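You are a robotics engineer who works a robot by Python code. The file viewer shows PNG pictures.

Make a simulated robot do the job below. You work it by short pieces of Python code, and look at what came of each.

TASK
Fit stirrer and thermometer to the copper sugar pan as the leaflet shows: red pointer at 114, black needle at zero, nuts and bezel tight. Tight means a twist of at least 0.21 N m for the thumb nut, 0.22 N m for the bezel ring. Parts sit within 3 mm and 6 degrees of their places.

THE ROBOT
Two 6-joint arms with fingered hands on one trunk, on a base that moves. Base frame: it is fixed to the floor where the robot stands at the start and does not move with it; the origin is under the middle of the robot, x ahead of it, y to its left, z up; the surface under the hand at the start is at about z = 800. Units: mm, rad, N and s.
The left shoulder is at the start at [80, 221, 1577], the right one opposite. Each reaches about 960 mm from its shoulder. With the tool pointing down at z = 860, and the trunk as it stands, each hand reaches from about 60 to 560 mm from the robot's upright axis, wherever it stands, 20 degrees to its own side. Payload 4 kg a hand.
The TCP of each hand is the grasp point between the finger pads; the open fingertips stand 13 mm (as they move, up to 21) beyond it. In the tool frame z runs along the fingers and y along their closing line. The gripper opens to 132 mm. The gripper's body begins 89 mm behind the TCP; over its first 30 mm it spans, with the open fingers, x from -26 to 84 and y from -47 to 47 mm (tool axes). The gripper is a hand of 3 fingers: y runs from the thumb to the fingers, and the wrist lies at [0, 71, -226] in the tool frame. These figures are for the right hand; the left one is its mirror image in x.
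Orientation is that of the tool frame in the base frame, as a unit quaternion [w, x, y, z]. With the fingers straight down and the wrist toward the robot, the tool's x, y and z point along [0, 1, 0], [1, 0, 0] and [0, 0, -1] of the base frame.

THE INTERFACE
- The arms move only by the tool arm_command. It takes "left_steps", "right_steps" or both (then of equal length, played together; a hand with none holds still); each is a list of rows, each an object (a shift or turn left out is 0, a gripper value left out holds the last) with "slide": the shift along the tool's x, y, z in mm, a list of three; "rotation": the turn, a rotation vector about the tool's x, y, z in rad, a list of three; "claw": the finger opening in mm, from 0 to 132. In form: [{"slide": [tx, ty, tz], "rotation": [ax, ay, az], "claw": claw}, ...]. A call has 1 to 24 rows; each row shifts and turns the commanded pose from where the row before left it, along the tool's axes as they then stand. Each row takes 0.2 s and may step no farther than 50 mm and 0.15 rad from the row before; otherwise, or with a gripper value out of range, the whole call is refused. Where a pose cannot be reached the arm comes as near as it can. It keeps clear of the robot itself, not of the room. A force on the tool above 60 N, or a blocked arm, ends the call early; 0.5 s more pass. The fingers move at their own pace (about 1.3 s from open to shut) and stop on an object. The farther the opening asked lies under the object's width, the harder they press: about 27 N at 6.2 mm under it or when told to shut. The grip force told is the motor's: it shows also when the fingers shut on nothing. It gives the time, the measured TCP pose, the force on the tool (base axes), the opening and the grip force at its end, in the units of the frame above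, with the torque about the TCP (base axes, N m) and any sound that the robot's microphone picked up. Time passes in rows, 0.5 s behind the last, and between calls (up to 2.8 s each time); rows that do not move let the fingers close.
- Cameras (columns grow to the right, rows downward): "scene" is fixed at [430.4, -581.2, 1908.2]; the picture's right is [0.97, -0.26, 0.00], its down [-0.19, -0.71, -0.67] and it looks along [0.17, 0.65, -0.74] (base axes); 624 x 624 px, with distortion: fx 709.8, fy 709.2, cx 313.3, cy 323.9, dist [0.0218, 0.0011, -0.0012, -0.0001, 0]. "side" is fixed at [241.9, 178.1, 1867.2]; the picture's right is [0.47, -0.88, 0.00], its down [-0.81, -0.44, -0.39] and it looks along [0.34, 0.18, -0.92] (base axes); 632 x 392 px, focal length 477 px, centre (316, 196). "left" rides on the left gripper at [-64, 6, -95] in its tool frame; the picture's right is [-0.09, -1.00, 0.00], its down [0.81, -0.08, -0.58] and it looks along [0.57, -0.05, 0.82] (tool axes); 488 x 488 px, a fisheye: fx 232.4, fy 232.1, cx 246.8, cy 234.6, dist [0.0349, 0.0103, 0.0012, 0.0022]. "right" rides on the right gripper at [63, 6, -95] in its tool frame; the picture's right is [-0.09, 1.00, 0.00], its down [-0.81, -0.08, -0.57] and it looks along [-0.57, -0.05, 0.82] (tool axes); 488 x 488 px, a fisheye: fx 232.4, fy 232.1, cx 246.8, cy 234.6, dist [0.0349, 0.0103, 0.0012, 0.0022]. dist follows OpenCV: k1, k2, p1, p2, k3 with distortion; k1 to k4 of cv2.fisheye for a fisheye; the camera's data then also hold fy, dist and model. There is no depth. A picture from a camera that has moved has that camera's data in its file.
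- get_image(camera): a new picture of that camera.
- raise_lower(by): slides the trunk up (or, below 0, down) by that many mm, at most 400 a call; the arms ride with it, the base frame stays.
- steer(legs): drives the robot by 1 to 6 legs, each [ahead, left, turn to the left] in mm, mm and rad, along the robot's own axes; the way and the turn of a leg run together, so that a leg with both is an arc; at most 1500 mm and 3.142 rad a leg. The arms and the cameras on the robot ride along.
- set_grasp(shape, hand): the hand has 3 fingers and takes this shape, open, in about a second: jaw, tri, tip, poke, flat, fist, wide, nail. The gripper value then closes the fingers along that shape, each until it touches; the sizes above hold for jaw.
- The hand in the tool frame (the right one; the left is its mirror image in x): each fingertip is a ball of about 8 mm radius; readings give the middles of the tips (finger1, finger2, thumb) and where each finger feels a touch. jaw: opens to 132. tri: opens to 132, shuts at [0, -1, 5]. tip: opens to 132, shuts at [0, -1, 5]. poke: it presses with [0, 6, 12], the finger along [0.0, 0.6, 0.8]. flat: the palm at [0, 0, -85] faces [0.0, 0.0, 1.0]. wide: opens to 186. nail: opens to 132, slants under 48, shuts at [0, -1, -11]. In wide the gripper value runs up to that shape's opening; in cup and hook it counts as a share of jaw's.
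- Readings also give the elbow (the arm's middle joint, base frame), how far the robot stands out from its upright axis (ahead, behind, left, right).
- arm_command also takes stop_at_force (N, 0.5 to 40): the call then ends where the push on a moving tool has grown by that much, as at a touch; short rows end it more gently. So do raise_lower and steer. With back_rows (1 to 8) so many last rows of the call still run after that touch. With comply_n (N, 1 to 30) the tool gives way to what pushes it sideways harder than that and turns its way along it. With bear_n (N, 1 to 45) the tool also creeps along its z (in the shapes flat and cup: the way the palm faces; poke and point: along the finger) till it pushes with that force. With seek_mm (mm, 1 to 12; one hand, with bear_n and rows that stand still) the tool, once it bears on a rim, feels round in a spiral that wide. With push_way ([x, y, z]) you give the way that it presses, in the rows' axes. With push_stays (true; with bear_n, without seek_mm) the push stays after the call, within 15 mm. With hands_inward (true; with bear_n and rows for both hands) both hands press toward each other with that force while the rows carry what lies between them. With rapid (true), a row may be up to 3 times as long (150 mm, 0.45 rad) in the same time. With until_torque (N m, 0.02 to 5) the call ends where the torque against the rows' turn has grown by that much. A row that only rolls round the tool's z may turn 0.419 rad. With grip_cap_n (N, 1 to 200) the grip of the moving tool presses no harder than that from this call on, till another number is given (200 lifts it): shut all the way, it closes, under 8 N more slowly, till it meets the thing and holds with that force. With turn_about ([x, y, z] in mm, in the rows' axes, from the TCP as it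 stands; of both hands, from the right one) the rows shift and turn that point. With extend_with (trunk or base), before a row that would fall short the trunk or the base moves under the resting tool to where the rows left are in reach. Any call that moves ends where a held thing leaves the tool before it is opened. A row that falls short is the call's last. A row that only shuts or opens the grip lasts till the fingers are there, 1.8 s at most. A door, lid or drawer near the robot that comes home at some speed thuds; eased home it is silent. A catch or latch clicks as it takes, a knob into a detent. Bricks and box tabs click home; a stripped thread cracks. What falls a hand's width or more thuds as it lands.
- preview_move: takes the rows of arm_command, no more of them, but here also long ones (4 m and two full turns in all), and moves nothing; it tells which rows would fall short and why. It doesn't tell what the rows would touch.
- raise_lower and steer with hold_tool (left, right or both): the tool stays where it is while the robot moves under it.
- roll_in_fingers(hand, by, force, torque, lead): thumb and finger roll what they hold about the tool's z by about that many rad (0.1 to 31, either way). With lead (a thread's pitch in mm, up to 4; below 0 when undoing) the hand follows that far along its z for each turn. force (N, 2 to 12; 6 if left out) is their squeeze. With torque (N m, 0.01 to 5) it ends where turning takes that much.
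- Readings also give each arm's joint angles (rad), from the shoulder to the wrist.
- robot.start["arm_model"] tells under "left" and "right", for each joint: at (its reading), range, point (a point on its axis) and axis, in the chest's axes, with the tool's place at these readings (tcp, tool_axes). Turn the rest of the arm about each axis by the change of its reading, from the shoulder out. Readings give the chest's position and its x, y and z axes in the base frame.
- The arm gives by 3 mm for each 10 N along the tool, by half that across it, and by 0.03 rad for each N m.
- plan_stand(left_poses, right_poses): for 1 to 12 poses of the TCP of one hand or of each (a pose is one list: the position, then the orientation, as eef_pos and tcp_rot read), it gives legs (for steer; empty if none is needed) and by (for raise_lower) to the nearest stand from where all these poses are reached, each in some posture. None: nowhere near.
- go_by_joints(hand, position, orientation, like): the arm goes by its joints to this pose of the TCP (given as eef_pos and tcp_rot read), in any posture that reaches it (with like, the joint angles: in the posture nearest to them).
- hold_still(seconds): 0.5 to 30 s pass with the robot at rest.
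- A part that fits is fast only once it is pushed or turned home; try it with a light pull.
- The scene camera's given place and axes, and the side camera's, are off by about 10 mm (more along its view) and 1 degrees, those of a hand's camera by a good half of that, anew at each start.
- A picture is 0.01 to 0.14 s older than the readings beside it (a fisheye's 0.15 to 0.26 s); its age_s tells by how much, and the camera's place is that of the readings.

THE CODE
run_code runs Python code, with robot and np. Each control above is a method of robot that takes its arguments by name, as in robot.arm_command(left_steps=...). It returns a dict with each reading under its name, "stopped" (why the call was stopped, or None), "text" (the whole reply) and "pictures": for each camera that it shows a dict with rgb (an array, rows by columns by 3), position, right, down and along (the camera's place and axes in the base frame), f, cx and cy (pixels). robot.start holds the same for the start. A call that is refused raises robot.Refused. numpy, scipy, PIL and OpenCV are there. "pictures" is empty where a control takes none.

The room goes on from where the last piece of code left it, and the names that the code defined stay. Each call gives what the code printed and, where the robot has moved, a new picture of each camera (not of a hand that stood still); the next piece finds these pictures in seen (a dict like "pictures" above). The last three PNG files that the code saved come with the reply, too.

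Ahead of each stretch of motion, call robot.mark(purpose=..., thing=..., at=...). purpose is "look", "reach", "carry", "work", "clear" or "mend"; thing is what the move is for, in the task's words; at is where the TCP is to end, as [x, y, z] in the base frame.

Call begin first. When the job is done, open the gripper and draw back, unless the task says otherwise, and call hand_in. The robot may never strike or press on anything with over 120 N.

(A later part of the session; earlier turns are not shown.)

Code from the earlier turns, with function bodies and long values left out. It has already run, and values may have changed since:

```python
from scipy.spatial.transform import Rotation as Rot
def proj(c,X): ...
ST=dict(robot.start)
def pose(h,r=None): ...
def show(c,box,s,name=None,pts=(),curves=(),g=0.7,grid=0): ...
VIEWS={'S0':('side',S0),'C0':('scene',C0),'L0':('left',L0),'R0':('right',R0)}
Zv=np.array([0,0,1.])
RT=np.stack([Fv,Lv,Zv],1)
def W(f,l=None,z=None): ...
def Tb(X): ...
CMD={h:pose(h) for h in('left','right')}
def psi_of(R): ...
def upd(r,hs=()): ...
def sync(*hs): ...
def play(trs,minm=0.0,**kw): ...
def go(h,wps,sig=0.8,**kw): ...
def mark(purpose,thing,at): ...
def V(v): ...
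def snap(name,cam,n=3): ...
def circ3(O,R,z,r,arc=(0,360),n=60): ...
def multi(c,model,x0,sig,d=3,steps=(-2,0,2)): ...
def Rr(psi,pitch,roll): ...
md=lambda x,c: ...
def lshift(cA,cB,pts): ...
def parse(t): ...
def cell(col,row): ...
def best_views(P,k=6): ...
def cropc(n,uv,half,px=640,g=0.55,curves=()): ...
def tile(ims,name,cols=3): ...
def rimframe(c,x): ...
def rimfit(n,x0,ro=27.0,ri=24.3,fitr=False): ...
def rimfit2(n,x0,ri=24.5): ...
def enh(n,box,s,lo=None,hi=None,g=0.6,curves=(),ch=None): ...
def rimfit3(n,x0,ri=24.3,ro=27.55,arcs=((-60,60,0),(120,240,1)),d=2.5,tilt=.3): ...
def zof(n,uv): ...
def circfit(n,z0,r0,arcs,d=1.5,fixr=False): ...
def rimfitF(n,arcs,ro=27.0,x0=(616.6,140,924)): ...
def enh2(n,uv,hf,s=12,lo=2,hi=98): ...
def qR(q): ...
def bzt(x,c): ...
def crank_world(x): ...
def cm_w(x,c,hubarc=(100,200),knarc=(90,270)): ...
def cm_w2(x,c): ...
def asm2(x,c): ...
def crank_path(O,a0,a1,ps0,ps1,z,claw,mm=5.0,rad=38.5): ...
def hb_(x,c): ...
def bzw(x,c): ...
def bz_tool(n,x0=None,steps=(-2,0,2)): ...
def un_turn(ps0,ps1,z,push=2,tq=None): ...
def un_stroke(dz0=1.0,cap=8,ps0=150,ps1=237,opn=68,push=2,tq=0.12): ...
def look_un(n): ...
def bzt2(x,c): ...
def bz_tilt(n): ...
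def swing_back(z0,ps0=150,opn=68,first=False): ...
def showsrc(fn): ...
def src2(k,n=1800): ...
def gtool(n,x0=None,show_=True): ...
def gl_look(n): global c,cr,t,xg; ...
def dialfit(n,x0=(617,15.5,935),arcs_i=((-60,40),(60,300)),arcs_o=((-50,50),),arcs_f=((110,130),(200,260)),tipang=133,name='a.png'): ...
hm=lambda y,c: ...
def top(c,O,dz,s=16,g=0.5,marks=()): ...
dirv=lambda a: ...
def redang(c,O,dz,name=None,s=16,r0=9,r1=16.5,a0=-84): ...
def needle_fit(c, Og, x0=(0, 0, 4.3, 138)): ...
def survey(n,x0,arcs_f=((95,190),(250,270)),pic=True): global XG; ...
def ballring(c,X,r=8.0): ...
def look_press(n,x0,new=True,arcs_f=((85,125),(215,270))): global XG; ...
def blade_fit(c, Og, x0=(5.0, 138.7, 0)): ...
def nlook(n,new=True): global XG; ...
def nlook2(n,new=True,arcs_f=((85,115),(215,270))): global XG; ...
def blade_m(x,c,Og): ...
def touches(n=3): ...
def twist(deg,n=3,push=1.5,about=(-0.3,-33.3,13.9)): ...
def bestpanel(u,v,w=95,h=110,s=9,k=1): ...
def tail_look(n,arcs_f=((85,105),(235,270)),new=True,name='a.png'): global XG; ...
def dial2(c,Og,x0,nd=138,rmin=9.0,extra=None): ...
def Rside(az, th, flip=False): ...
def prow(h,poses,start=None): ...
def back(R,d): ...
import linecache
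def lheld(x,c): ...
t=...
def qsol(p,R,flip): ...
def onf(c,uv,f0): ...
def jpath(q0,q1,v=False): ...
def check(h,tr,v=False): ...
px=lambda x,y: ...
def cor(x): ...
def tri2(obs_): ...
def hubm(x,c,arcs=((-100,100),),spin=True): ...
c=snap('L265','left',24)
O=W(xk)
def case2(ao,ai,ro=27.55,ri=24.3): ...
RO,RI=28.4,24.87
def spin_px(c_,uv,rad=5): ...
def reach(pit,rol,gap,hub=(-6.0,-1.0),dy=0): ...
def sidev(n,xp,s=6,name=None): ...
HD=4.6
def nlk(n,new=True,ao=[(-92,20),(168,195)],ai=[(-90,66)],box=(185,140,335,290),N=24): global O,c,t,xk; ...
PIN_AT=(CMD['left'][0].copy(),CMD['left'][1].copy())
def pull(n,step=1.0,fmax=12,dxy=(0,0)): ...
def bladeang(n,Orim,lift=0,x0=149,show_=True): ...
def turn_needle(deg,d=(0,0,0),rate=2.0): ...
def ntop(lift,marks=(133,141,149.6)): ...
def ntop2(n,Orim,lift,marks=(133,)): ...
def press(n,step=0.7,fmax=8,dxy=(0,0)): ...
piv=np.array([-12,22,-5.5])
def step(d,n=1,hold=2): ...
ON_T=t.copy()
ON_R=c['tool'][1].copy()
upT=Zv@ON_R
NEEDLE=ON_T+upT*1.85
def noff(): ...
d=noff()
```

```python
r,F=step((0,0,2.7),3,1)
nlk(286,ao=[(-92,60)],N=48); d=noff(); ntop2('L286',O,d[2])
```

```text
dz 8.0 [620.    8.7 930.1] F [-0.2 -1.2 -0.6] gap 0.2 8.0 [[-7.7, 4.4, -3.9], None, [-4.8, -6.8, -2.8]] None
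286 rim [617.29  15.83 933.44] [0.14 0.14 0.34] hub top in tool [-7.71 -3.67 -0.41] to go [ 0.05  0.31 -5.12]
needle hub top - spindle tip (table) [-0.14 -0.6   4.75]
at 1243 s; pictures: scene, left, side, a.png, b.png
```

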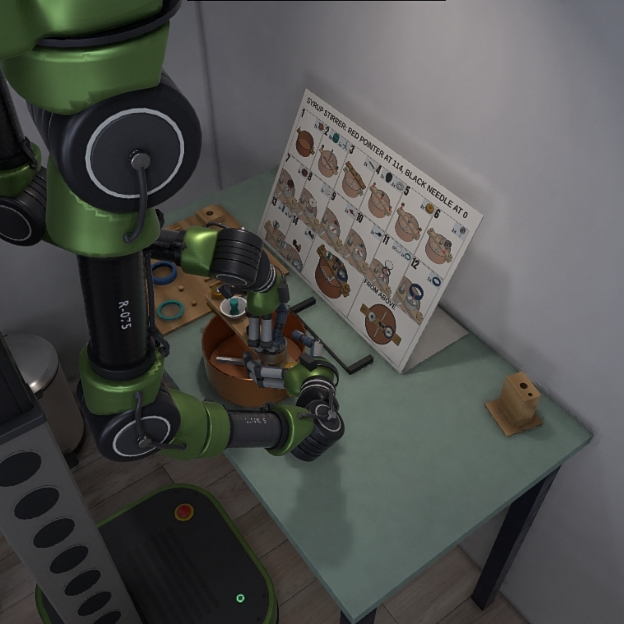

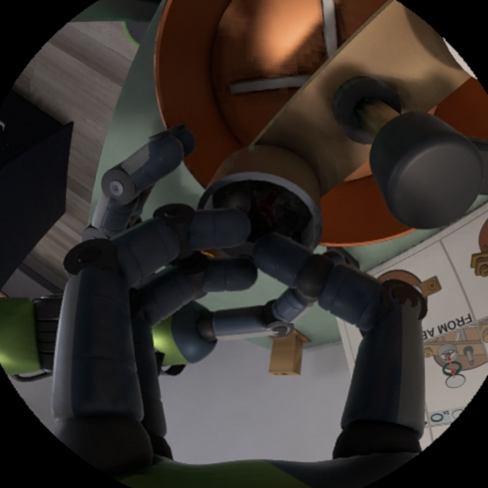

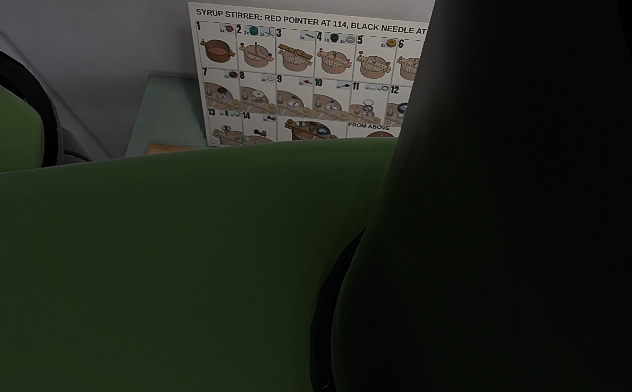

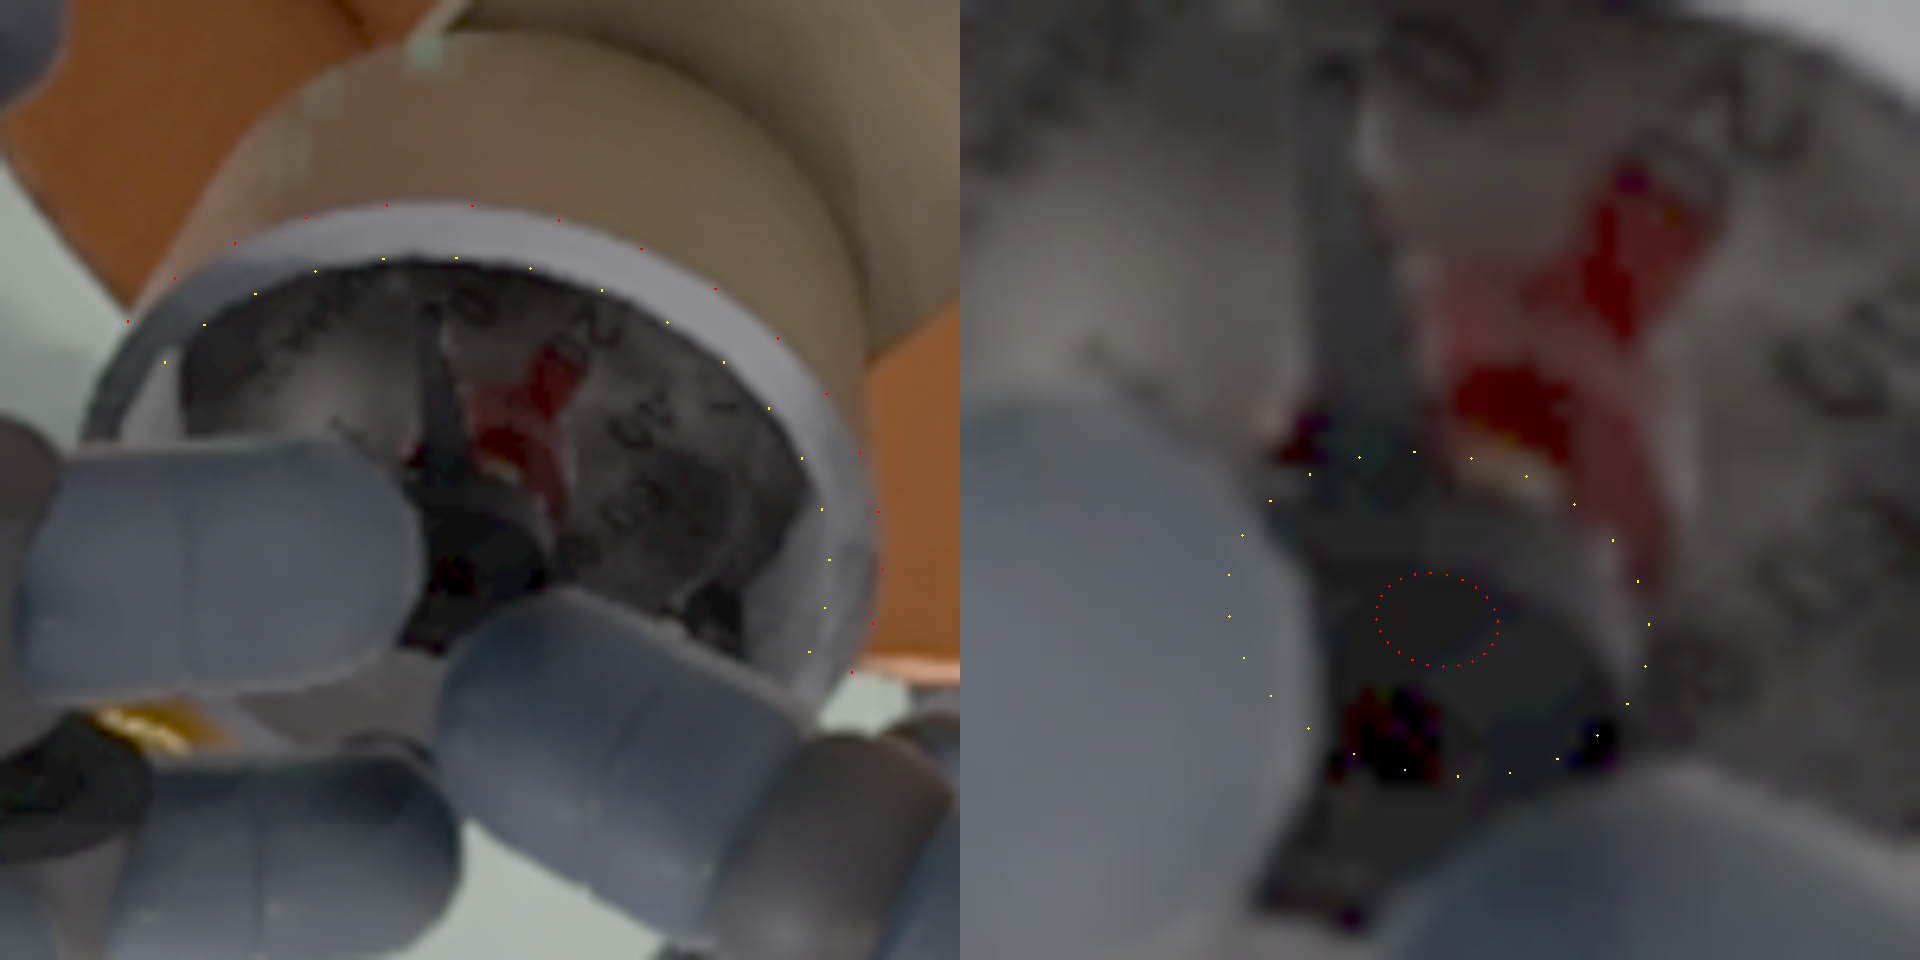

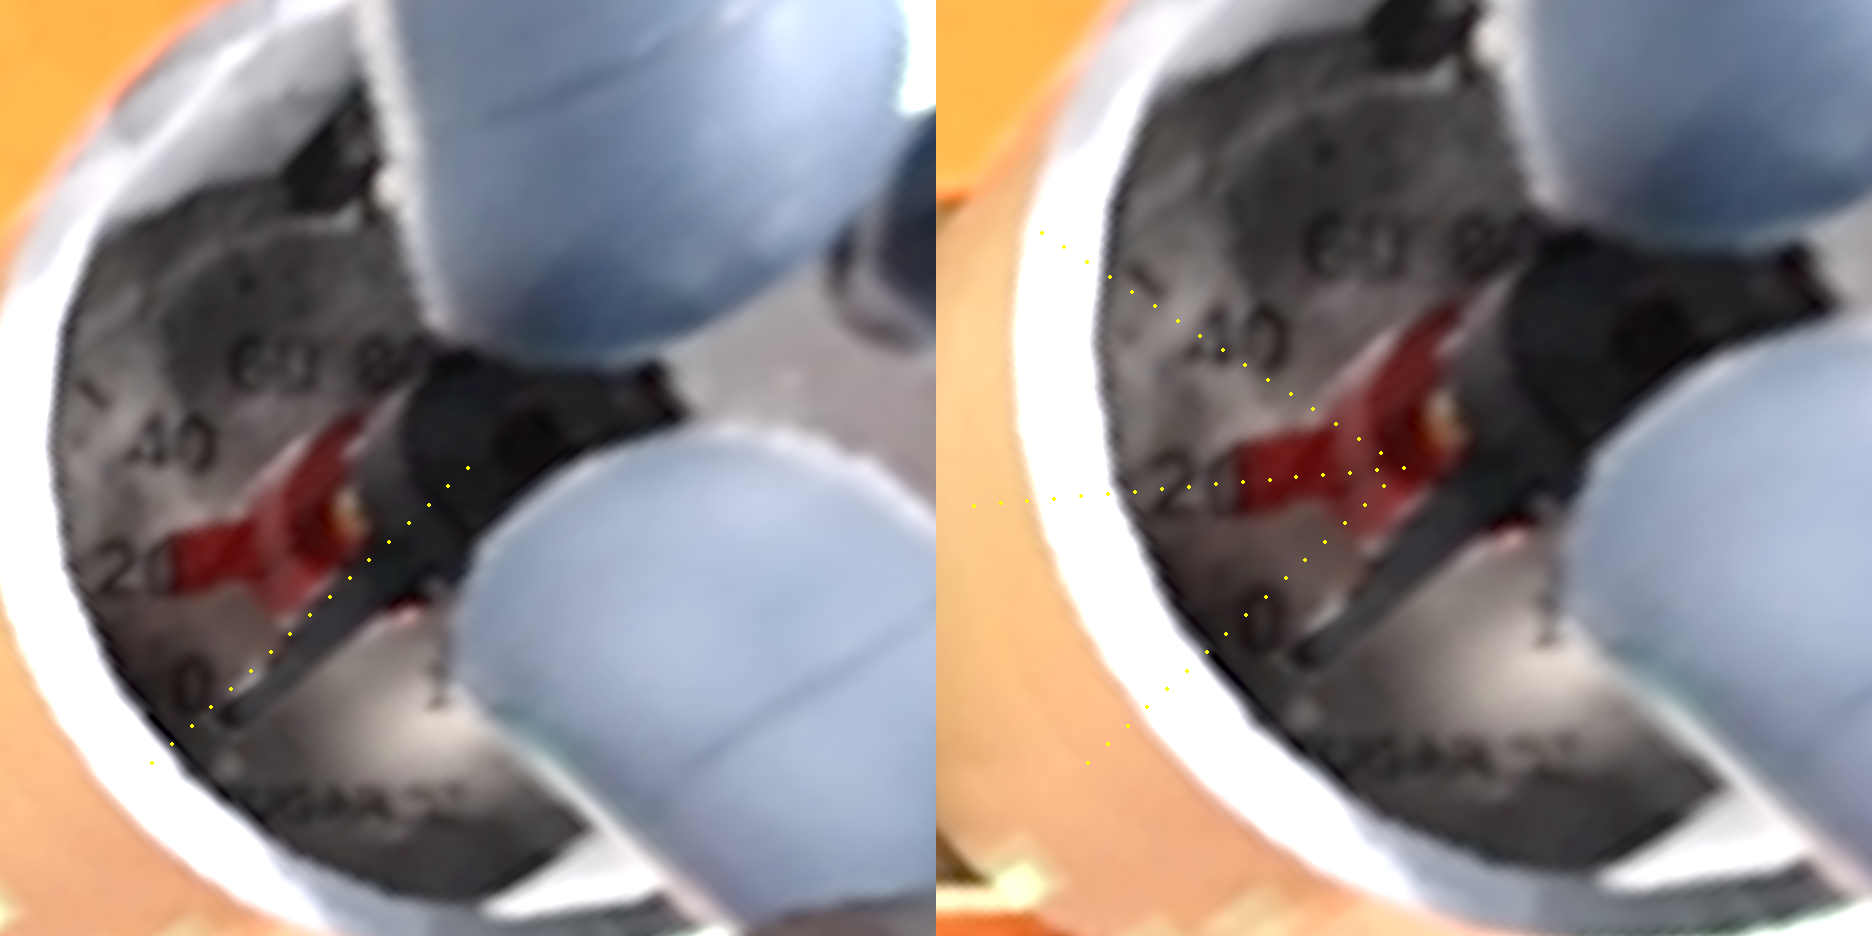

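```python
r,F=step((0.1,0.3,3.6),2,0)
c=snap('L287','left',48)
def case3(H):
    def m(x,c):
        O=W(x[:3]); a0=np.degrees(np.arctan2(*Tb(c['position']-O)[1::-1])); h=H if H else x[3]
        return [circ3(O,RT,0,RO,[(a0-88,a0+60)],n=120),circ3(O,RT,0,RI,[(a0-62,a0+45)],n=120),circ3(O,RT,-h,RO,[(a0-45,a0+35)],n=120)]
    return m
res={}
for n in ('L279','L280','L281','L282','L283','L284','L285','L286','L287'):
    c_=V(n); p,R=c_['tool']; x0=Tb(p+R@np.array([-6.3,-2,-7.5+(n=='L286')*3+(n=='L287')*6]))
    s,x,sd,cv=multi(c_,case3(None),np.r_[x0,27.5],[2,2,2,1.5],d=3,steps=(-1.5,0,1.5)); print(n,x.round(2),sd.round(2),((W(x[:3])-Zv*HD-p)@R).round(2),Tb(c_['read'][0]).round(1))
show(c_,(185,135,335,285),6.4,'a.png',g=0.5,curves=[a[::2] for a in cv[0]])
```

```text
STOPPED: stopped in row 2 (left hand): the held thing left the tool; the commanded pose is now the measured one
dz 11.6 [619.6   8.4 934.1] F [-0.4  1.4 -0.8] gap 0.2 7.7 None None
L279 [617.35  16.09 931.18  27.06] [0.13 0.09 0.27 0.2 ] [-7.18 -3.44 -2.42] [622.6   8.2 927. ]
L280 [617.27  15.63 931.24  27.45] [0.13 0.11 0.28 0.19] [-6.85 -2.96 -3.07] [621.9   8.3 926.3]
L281 [617.07  15.16 931.15  27.11] [0.11 0.11 0.26 0.19] [-6.76 -2.58 -2.92] [621.5  10.  925.3]
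L282 [616.61  15.15 929.03  27.31] [0.1  0.11 0.25 0.19] [-6.97 -2.14 -4.  ] [621.3   8.  925.5]
L283 [616.32  14.82 928.2   27.74] [0.1  0.12 0.26 0.19] [-6.9  -1.81 -4.53] [621.6   7.3 923.5]
L284 [617.03  15.2  931.3   27.67] [0.1  0.12 0.26 0.18] [-6.84 -2.7  -3.13] [621.    7.3 926.2]
L285 [616.78  15.18 932.38  27.19] [0.1  0.12 0.26 0.2 ] [-7.17 -2.63 -1.82] [618.6   8.8 927.3]
L286 [617.42  15.66 933.09  27.04] [0.11 0.14 0.31 0.2 ] [-7.56 -3.75 -0.03] [620.    8.7 930.1]
L287 [618.31  15.55 931.94  27.16] [0.12 0.13 0.31 0.21] [-7.61 -5.    4.63] [619.6   8.4 934.1]
at 1245 s; pictures: scene, left, side, a.png
```

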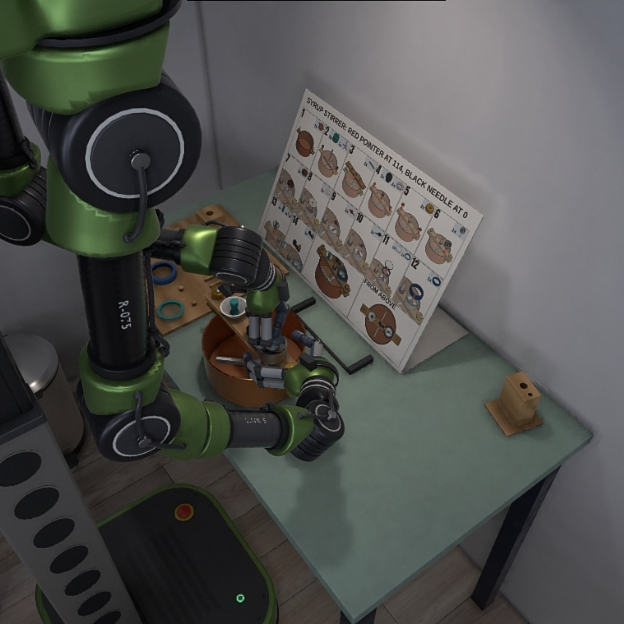

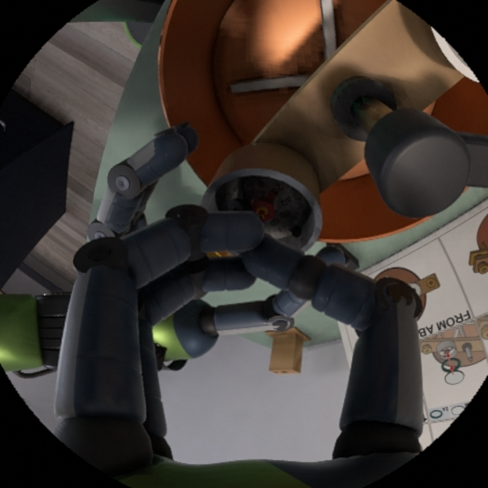

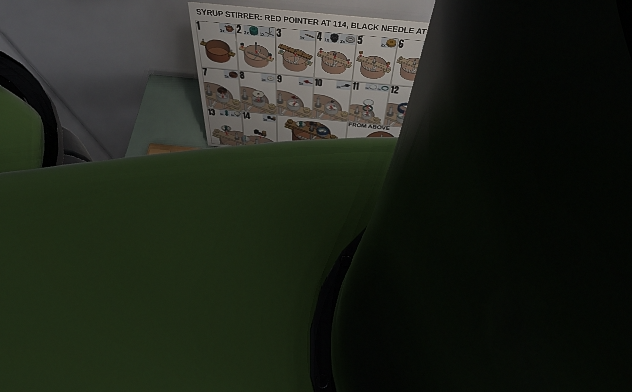

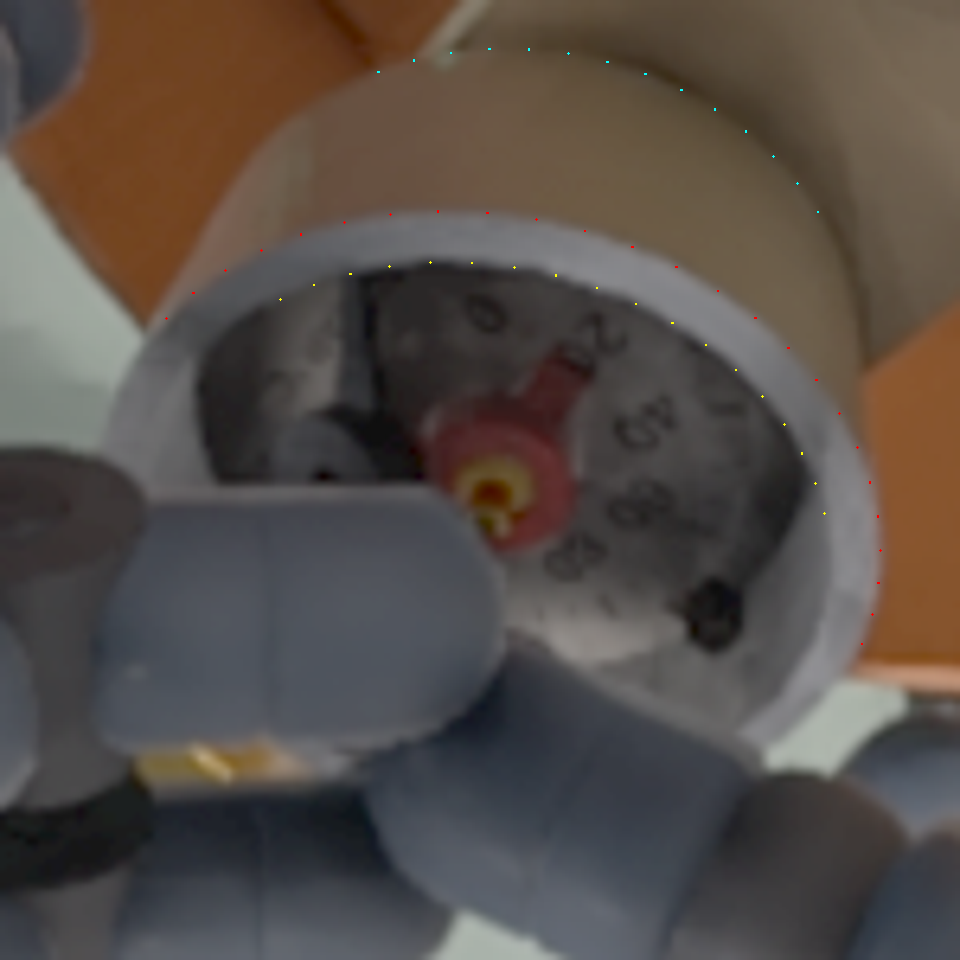

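```python
sync('left'); p,R=CMD['left']; Rv=Rr(213,-6,8)
mark('mend','black needle',p+W(-4,8,42))
r=go('left',[(p+Zv*10,R,5,4),(p+W(-4,8,42),Rv,10,24)],sig=0.6); print(ST['left_fingertips'],r.get('left_touch'))
c=snap('L288','left',32)
s,xk,sd,cv=multi(c,case2([(-175,180)],[(-90,90)],RO,RI),[620,16,931],[2,2,2],d=3,steps=(-1.5,0,1.5)); O=W(xk); print(xk)
u,v=proj(c,O[None])[0]
tile([show(c,(u-55,v-55,u+55,v+49),8,g=0.55),top(c,O,15.8,g=0.55)],'a.png',2)
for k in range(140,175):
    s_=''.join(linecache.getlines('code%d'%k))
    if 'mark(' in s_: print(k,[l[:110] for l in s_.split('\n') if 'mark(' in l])
```

```text
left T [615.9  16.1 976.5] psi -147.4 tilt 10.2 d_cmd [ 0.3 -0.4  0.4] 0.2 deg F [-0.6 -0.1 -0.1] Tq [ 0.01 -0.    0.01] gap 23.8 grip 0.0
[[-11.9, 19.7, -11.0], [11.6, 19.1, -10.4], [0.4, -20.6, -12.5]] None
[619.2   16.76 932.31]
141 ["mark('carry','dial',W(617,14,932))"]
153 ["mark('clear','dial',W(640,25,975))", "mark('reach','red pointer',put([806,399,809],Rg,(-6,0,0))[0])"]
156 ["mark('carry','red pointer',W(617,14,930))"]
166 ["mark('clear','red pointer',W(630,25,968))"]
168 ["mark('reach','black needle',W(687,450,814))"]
at 1247 s; pictures: scene, left, side, a.png
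```

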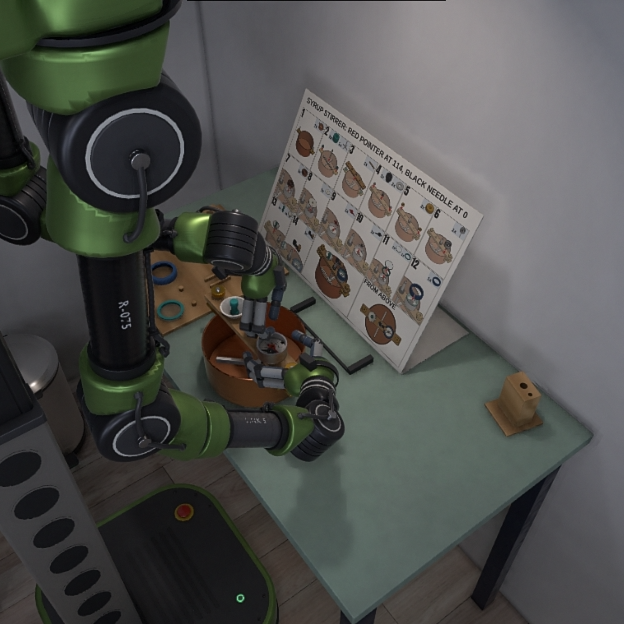

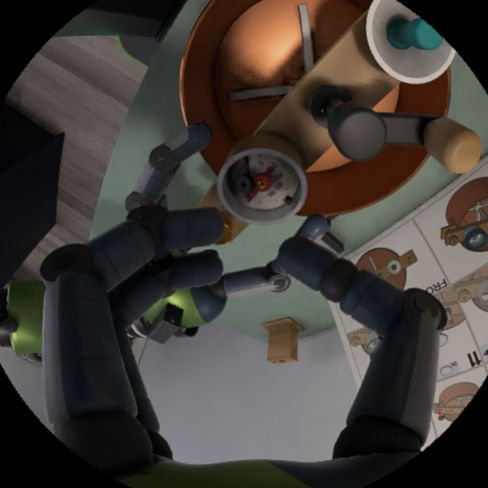

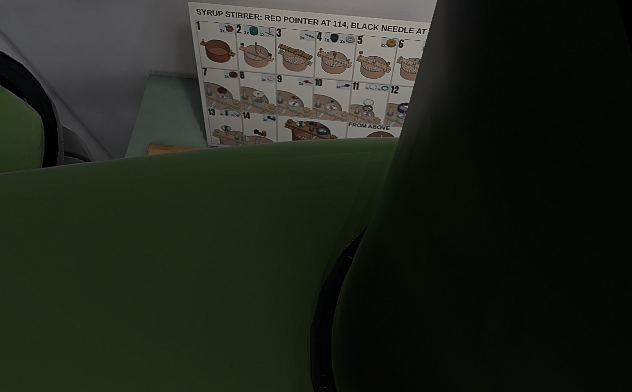

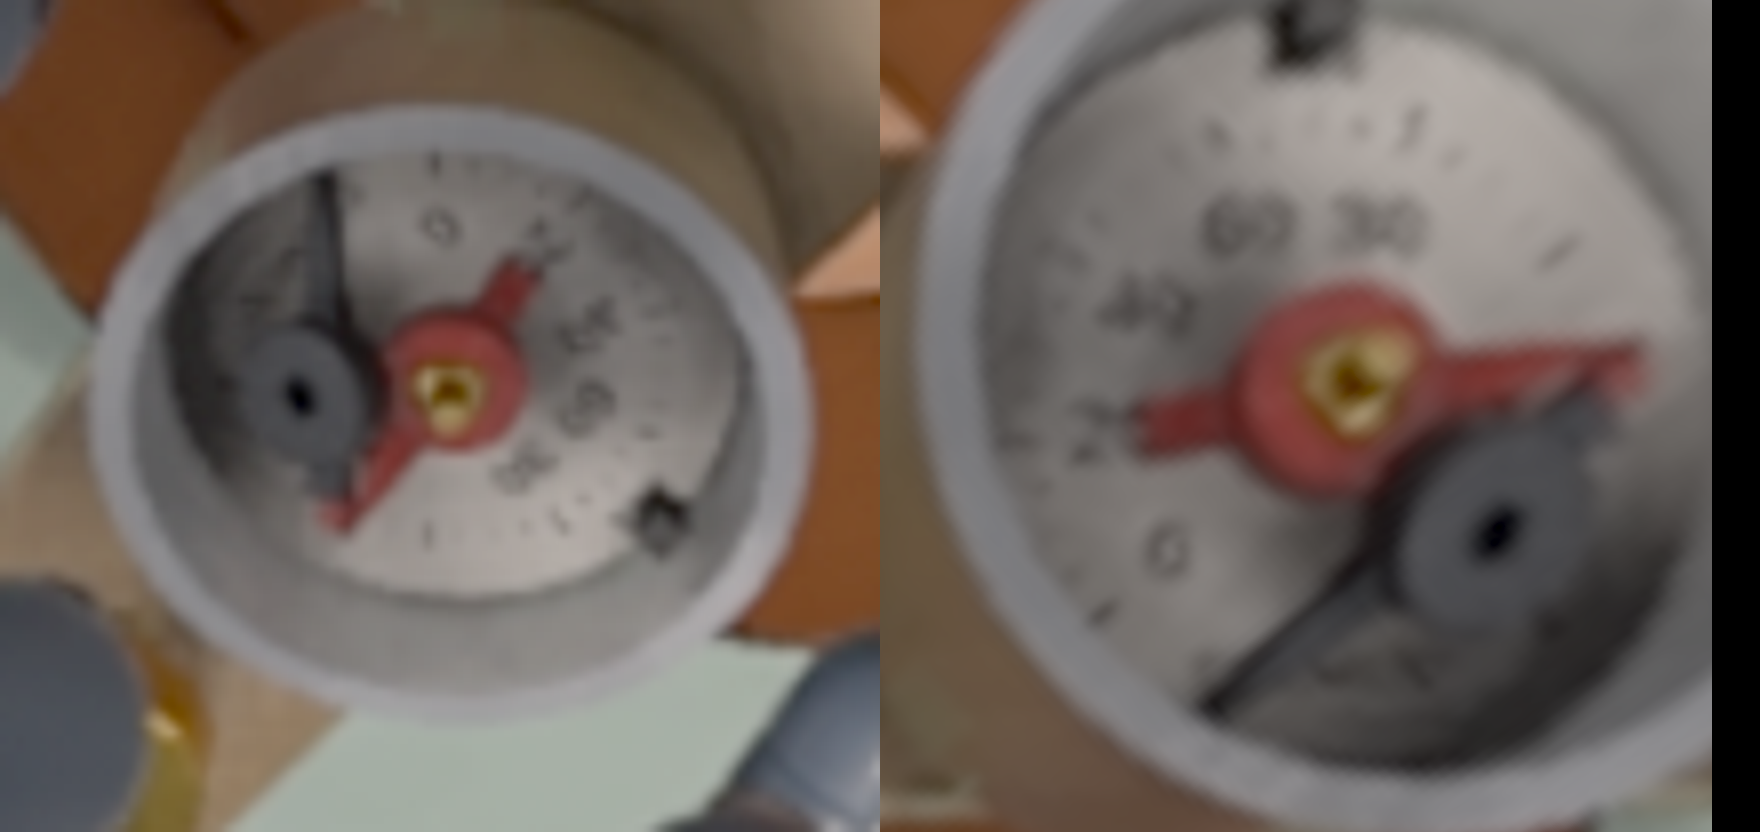

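```python
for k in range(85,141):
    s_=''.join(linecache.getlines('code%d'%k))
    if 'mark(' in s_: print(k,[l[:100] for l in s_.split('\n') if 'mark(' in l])
for n,(cam,c_) in VIEWS.items():
    if cam in('left','right') and 'tool' in c_ and ((n[0]=='L' and n[1:].isdigit() and 48<int(n[1:])<68) or (n[0]=='R' and n[1:].isdigit() and 15<int(n[1:])<40)): print(n,Tb(c_['tool'][0]).round(0),round(psi_of(c_['tool'][1])),end='; ')
```

```text
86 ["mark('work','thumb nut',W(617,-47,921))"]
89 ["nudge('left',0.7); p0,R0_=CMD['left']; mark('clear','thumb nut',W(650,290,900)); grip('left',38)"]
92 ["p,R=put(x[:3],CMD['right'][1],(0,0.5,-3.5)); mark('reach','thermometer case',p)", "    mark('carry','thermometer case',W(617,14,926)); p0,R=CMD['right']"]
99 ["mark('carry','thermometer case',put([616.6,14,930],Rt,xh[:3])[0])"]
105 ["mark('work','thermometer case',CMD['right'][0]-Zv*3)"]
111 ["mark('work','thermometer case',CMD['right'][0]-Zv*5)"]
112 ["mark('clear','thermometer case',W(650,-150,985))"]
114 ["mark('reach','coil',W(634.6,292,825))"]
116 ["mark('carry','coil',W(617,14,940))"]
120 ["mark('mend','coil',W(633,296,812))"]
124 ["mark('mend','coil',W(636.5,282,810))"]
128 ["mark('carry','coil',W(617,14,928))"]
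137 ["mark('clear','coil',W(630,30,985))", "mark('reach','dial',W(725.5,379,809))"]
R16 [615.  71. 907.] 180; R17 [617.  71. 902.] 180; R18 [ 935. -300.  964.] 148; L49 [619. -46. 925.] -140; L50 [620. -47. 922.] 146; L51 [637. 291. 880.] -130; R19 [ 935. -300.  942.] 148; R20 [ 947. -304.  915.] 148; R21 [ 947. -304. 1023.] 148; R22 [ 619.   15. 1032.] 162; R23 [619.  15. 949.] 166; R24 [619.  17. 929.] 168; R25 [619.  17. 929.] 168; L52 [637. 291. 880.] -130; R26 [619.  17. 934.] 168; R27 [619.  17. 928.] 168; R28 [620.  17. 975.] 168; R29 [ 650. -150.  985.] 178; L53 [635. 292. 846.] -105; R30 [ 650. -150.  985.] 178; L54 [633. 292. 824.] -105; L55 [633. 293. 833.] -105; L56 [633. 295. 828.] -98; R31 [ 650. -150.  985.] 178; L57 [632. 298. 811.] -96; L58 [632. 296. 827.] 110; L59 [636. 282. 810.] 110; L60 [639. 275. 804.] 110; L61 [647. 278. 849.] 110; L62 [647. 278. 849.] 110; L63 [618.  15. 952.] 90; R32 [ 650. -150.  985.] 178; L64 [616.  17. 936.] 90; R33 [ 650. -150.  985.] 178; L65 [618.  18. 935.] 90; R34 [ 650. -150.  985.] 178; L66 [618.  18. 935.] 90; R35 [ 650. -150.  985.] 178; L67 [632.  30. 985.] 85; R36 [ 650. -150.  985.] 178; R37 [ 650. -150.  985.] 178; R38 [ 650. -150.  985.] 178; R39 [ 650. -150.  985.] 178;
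at 1247 s; pictures: none, as the robot has not moved
```

```python
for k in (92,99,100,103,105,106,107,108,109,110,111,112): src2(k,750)
tile([show(V(n),(150,100,370,320),2.9,g=0.55) for n in ('R21','R22','R23','R24','R27','R28')],'a.png',3)
print([n for n,(cam,c_) in VIEWS.items() if cam in('scene','side')])
```

```text
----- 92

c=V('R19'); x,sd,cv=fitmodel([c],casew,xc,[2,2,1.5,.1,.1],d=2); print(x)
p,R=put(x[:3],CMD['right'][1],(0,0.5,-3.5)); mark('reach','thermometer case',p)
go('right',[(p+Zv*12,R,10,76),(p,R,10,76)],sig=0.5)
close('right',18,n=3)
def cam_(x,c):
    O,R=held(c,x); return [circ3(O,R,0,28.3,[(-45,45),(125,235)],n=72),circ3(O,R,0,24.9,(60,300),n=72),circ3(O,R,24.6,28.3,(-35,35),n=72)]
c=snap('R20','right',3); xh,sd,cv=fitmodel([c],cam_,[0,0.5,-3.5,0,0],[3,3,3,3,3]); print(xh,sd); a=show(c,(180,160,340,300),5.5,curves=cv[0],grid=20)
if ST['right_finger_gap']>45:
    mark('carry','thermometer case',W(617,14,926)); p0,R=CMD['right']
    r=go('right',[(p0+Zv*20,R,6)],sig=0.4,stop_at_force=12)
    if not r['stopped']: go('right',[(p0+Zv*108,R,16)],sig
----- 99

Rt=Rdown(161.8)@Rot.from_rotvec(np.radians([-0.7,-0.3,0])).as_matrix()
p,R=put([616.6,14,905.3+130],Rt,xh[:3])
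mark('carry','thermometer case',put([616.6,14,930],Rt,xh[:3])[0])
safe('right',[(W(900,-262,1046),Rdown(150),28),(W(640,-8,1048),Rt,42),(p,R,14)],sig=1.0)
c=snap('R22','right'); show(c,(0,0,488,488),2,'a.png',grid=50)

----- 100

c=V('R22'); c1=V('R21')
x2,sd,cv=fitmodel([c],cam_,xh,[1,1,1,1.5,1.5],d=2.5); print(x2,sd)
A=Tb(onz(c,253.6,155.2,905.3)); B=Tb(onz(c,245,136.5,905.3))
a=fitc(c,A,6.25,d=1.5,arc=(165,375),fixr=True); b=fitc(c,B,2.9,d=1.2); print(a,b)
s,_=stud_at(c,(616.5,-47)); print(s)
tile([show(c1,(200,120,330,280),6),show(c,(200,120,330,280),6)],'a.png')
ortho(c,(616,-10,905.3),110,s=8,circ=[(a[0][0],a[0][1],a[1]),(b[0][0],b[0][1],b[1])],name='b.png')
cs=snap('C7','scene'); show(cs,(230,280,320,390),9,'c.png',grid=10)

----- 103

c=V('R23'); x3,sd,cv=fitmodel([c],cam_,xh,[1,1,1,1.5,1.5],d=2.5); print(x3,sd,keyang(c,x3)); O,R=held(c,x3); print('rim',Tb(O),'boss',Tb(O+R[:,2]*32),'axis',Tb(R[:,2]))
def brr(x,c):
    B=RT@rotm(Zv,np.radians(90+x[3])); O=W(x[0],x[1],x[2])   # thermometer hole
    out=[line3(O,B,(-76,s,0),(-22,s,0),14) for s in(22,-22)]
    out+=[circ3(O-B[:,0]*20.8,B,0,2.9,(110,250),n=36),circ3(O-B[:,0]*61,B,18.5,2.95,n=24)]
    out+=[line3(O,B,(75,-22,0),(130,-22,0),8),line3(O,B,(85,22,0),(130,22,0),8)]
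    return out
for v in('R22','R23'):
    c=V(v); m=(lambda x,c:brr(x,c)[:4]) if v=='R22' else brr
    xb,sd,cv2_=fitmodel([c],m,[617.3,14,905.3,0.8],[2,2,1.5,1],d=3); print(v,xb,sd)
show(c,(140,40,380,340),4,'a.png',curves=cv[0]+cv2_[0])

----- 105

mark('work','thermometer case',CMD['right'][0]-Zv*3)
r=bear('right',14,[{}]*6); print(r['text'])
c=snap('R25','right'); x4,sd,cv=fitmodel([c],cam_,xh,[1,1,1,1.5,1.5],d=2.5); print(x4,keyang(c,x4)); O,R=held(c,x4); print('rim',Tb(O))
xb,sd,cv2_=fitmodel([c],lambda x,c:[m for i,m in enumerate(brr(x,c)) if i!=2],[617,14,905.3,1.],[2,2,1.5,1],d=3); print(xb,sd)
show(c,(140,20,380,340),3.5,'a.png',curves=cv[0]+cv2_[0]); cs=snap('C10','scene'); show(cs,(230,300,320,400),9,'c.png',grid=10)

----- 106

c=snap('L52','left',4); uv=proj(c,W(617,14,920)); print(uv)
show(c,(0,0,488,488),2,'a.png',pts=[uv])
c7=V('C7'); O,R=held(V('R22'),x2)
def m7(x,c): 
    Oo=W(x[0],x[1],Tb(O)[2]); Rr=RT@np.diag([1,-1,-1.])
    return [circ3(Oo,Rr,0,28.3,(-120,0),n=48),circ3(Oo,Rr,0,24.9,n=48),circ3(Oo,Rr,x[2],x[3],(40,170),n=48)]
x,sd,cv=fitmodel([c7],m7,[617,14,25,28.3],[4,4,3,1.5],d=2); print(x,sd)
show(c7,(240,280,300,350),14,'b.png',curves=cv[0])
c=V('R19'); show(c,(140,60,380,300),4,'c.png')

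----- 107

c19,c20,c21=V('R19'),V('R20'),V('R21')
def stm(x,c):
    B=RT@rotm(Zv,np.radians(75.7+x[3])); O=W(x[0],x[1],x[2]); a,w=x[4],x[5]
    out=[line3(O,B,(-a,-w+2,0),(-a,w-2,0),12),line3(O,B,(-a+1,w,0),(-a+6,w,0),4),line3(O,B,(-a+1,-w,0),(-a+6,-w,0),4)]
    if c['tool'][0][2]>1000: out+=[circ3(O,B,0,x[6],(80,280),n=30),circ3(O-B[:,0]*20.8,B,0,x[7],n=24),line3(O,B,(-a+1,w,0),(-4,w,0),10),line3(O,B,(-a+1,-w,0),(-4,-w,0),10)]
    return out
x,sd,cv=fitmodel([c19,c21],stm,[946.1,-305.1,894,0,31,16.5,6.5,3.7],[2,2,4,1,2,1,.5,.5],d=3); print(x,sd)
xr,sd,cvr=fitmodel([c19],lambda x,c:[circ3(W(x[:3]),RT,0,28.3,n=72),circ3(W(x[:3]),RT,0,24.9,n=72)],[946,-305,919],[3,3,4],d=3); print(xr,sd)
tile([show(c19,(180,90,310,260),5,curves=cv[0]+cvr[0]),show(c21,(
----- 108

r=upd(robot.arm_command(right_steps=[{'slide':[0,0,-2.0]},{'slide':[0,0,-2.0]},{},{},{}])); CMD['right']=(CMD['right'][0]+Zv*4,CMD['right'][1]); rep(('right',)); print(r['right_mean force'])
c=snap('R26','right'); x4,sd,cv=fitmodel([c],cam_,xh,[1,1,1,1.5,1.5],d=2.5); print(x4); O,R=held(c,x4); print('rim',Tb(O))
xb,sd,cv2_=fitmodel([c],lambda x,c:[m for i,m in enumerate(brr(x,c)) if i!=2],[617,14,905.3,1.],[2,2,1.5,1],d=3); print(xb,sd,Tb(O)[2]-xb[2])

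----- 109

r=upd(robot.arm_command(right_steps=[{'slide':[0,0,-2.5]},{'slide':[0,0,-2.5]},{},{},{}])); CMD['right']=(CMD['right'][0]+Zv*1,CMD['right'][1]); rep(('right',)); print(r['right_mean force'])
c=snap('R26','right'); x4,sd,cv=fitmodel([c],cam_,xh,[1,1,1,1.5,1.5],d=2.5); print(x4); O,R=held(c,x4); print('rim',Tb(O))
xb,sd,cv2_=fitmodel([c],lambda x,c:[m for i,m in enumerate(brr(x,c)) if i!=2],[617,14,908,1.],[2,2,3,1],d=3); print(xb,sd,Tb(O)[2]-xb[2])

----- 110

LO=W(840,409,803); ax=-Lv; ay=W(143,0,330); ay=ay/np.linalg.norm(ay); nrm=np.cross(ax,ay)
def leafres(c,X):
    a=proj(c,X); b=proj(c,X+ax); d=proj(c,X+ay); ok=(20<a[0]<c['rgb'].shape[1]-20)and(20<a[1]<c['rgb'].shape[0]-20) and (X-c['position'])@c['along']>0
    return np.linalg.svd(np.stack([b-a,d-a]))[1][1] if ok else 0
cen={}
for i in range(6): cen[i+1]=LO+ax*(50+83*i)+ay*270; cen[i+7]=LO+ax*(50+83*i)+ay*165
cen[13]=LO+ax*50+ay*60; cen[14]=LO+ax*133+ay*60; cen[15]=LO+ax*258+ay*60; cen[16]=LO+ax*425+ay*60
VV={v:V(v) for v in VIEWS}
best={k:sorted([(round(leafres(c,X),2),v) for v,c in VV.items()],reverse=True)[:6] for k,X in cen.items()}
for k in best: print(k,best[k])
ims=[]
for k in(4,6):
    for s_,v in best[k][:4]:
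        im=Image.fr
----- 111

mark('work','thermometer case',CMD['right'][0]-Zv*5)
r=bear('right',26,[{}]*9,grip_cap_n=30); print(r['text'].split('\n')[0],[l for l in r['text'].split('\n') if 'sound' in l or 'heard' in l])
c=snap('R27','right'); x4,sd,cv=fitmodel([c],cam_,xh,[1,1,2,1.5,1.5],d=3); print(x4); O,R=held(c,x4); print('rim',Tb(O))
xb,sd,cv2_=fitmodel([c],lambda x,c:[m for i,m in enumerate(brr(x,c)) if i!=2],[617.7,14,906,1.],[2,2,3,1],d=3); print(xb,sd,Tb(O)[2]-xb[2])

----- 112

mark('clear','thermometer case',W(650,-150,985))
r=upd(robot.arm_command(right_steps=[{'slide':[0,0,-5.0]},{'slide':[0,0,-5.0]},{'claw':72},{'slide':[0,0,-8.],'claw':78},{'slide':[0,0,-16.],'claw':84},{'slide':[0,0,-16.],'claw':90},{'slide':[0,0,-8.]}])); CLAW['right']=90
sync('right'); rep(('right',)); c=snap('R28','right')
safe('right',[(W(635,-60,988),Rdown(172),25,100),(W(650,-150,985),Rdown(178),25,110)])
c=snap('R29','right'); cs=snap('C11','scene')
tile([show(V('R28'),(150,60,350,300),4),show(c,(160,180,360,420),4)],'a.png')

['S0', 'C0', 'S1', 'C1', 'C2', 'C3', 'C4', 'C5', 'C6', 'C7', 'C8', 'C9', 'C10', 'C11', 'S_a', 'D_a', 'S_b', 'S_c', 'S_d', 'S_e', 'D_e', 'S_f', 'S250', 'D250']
at 1247 s; pictures: a.png
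```

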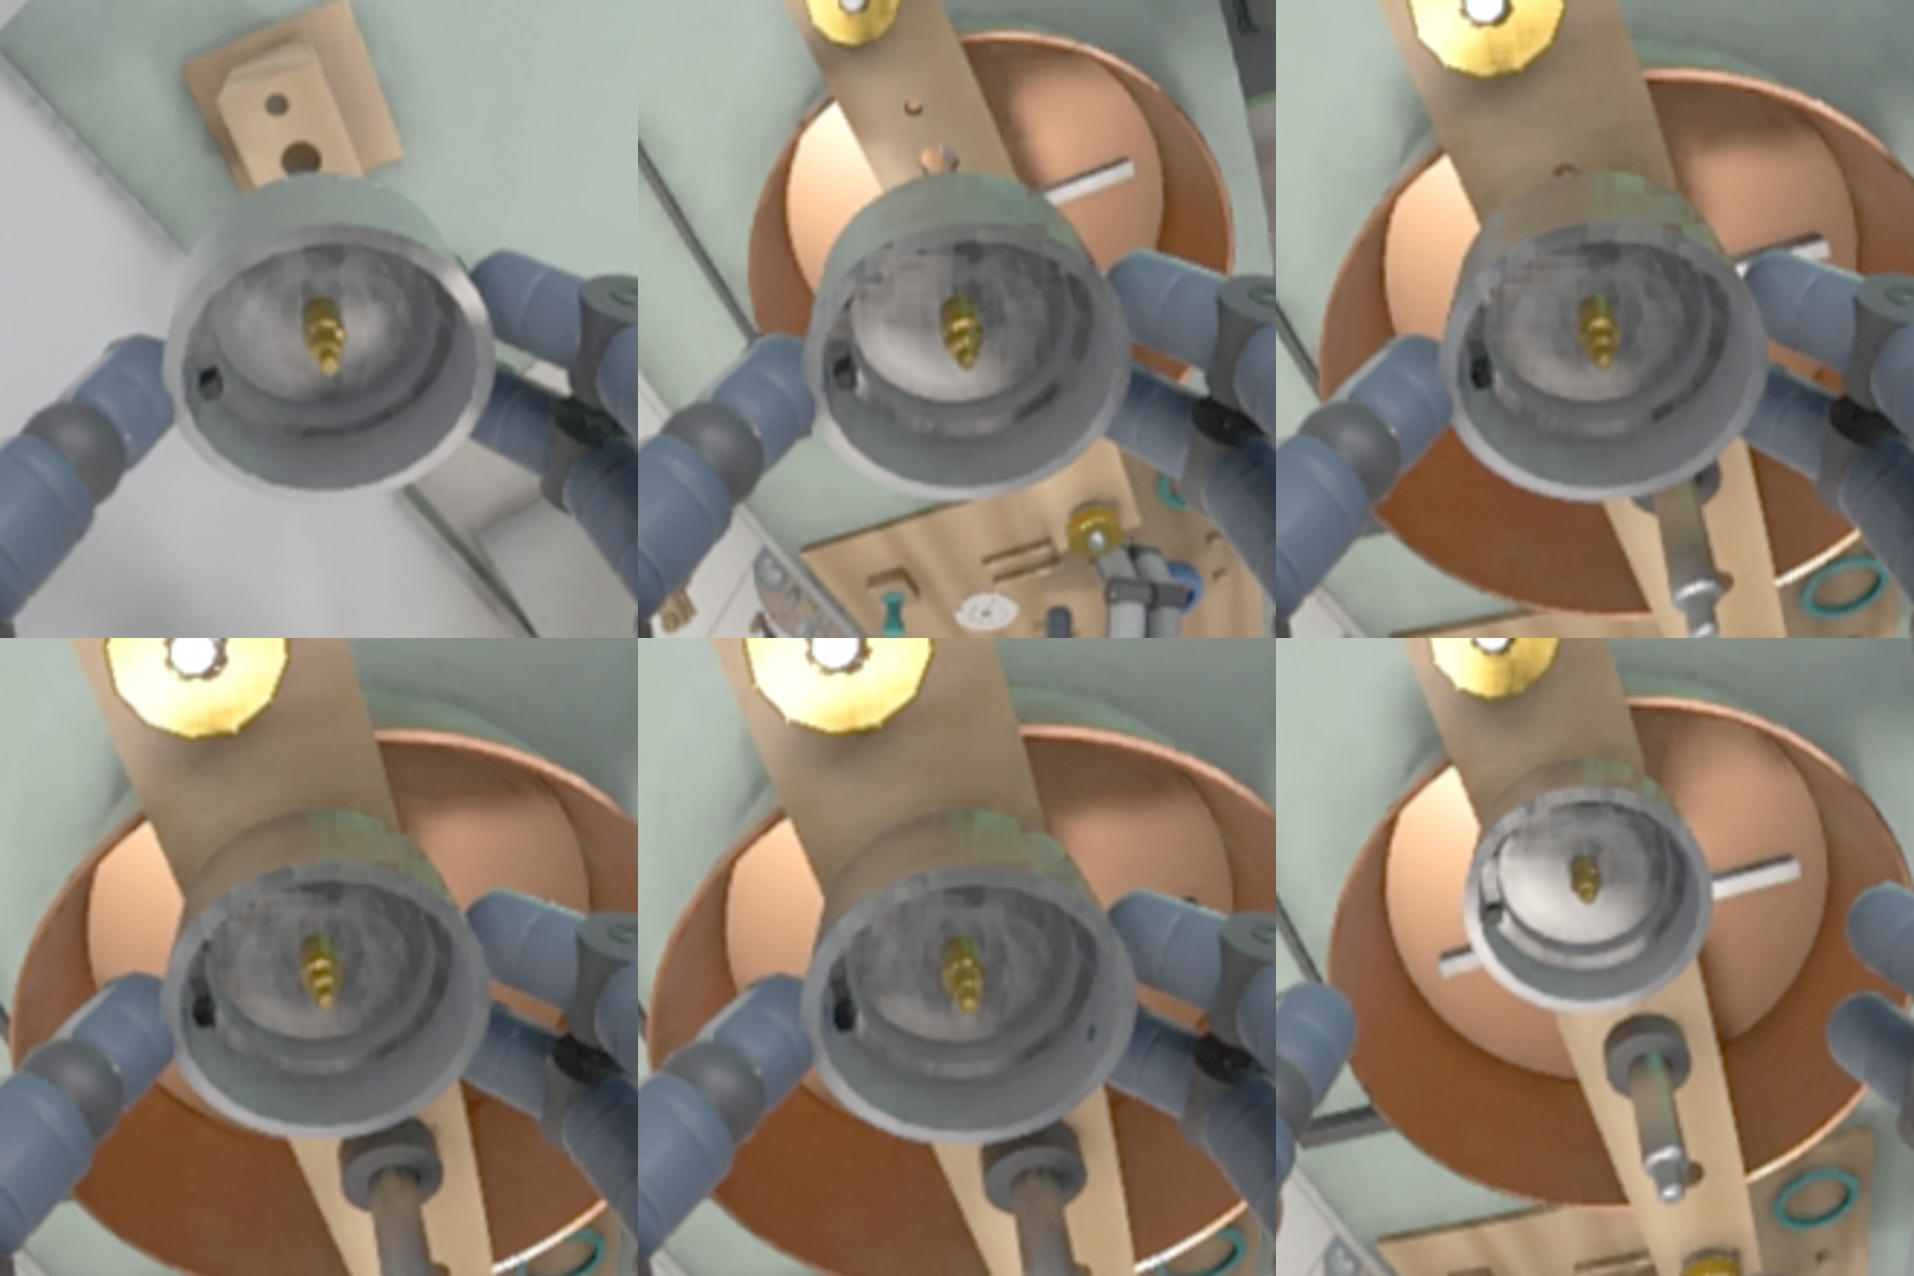

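```python
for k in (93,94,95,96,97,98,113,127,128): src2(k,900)
ims=[]
for n in ('C5','C6','C7','C8'):
    c_=V(n); ims.append(show(c_,(470,300,570,450) if n in('C5','C6') else (220,260,320,410),4.8,g=0.6,grid=20))
tile(ims,'a.png',4)
```

```text
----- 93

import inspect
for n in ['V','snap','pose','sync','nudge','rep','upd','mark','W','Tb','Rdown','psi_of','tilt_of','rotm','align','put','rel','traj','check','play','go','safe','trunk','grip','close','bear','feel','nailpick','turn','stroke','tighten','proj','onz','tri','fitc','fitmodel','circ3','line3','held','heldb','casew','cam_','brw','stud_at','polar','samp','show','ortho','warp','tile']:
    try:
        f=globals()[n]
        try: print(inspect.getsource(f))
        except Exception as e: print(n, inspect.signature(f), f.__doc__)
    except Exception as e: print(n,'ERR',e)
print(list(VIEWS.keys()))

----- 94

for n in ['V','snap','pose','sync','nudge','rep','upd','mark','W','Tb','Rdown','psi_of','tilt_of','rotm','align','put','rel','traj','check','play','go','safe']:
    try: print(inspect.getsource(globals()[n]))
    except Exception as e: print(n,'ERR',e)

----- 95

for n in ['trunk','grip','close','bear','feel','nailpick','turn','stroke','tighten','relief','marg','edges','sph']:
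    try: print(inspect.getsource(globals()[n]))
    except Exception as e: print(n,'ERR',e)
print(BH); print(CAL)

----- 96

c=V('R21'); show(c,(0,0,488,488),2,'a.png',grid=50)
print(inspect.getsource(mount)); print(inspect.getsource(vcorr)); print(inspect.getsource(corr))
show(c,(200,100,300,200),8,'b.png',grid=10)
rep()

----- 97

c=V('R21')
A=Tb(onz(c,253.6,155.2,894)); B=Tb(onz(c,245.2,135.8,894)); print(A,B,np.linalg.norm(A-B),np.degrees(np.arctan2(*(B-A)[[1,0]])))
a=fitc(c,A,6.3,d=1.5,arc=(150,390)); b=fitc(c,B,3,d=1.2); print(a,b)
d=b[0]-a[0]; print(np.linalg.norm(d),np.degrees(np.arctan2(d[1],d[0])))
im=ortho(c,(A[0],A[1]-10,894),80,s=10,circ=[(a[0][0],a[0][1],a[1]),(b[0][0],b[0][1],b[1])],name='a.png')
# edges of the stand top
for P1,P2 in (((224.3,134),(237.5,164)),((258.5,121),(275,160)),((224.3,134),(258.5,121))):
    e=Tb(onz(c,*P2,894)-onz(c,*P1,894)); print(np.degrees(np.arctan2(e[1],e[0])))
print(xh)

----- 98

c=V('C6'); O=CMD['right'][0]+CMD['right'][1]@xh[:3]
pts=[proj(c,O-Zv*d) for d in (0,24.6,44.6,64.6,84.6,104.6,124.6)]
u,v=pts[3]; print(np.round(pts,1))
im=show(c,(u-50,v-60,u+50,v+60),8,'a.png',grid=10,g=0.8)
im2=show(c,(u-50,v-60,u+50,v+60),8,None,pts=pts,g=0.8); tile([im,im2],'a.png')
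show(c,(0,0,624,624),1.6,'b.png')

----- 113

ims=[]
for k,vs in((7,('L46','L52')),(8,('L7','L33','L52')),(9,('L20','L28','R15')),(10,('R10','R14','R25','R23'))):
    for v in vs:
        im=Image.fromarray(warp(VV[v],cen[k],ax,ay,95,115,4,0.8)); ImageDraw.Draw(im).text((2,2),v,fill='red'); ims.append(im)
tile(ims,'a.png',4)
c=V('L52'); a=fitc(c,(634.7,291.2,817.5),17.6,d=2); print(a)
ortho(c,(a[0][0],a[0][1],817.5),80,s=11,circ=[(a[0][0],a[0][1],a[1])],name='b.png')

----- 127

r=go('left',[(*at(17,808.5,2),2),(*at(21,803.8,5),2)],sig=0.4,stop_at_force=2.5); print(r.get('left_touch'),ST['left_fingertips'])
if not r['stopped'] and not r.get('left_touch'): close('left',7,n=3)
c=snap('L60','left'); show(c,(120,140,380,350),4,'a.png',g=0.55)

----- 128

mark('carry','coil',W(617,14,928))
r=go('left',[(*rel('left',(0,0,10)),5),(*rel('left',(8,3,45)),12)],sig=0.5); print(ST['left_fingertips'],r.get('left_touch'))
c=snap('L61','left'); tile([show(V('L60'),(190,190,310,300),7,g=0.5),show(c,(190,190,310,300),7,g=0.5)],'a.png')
at 1247 s; pictures: a.png
```

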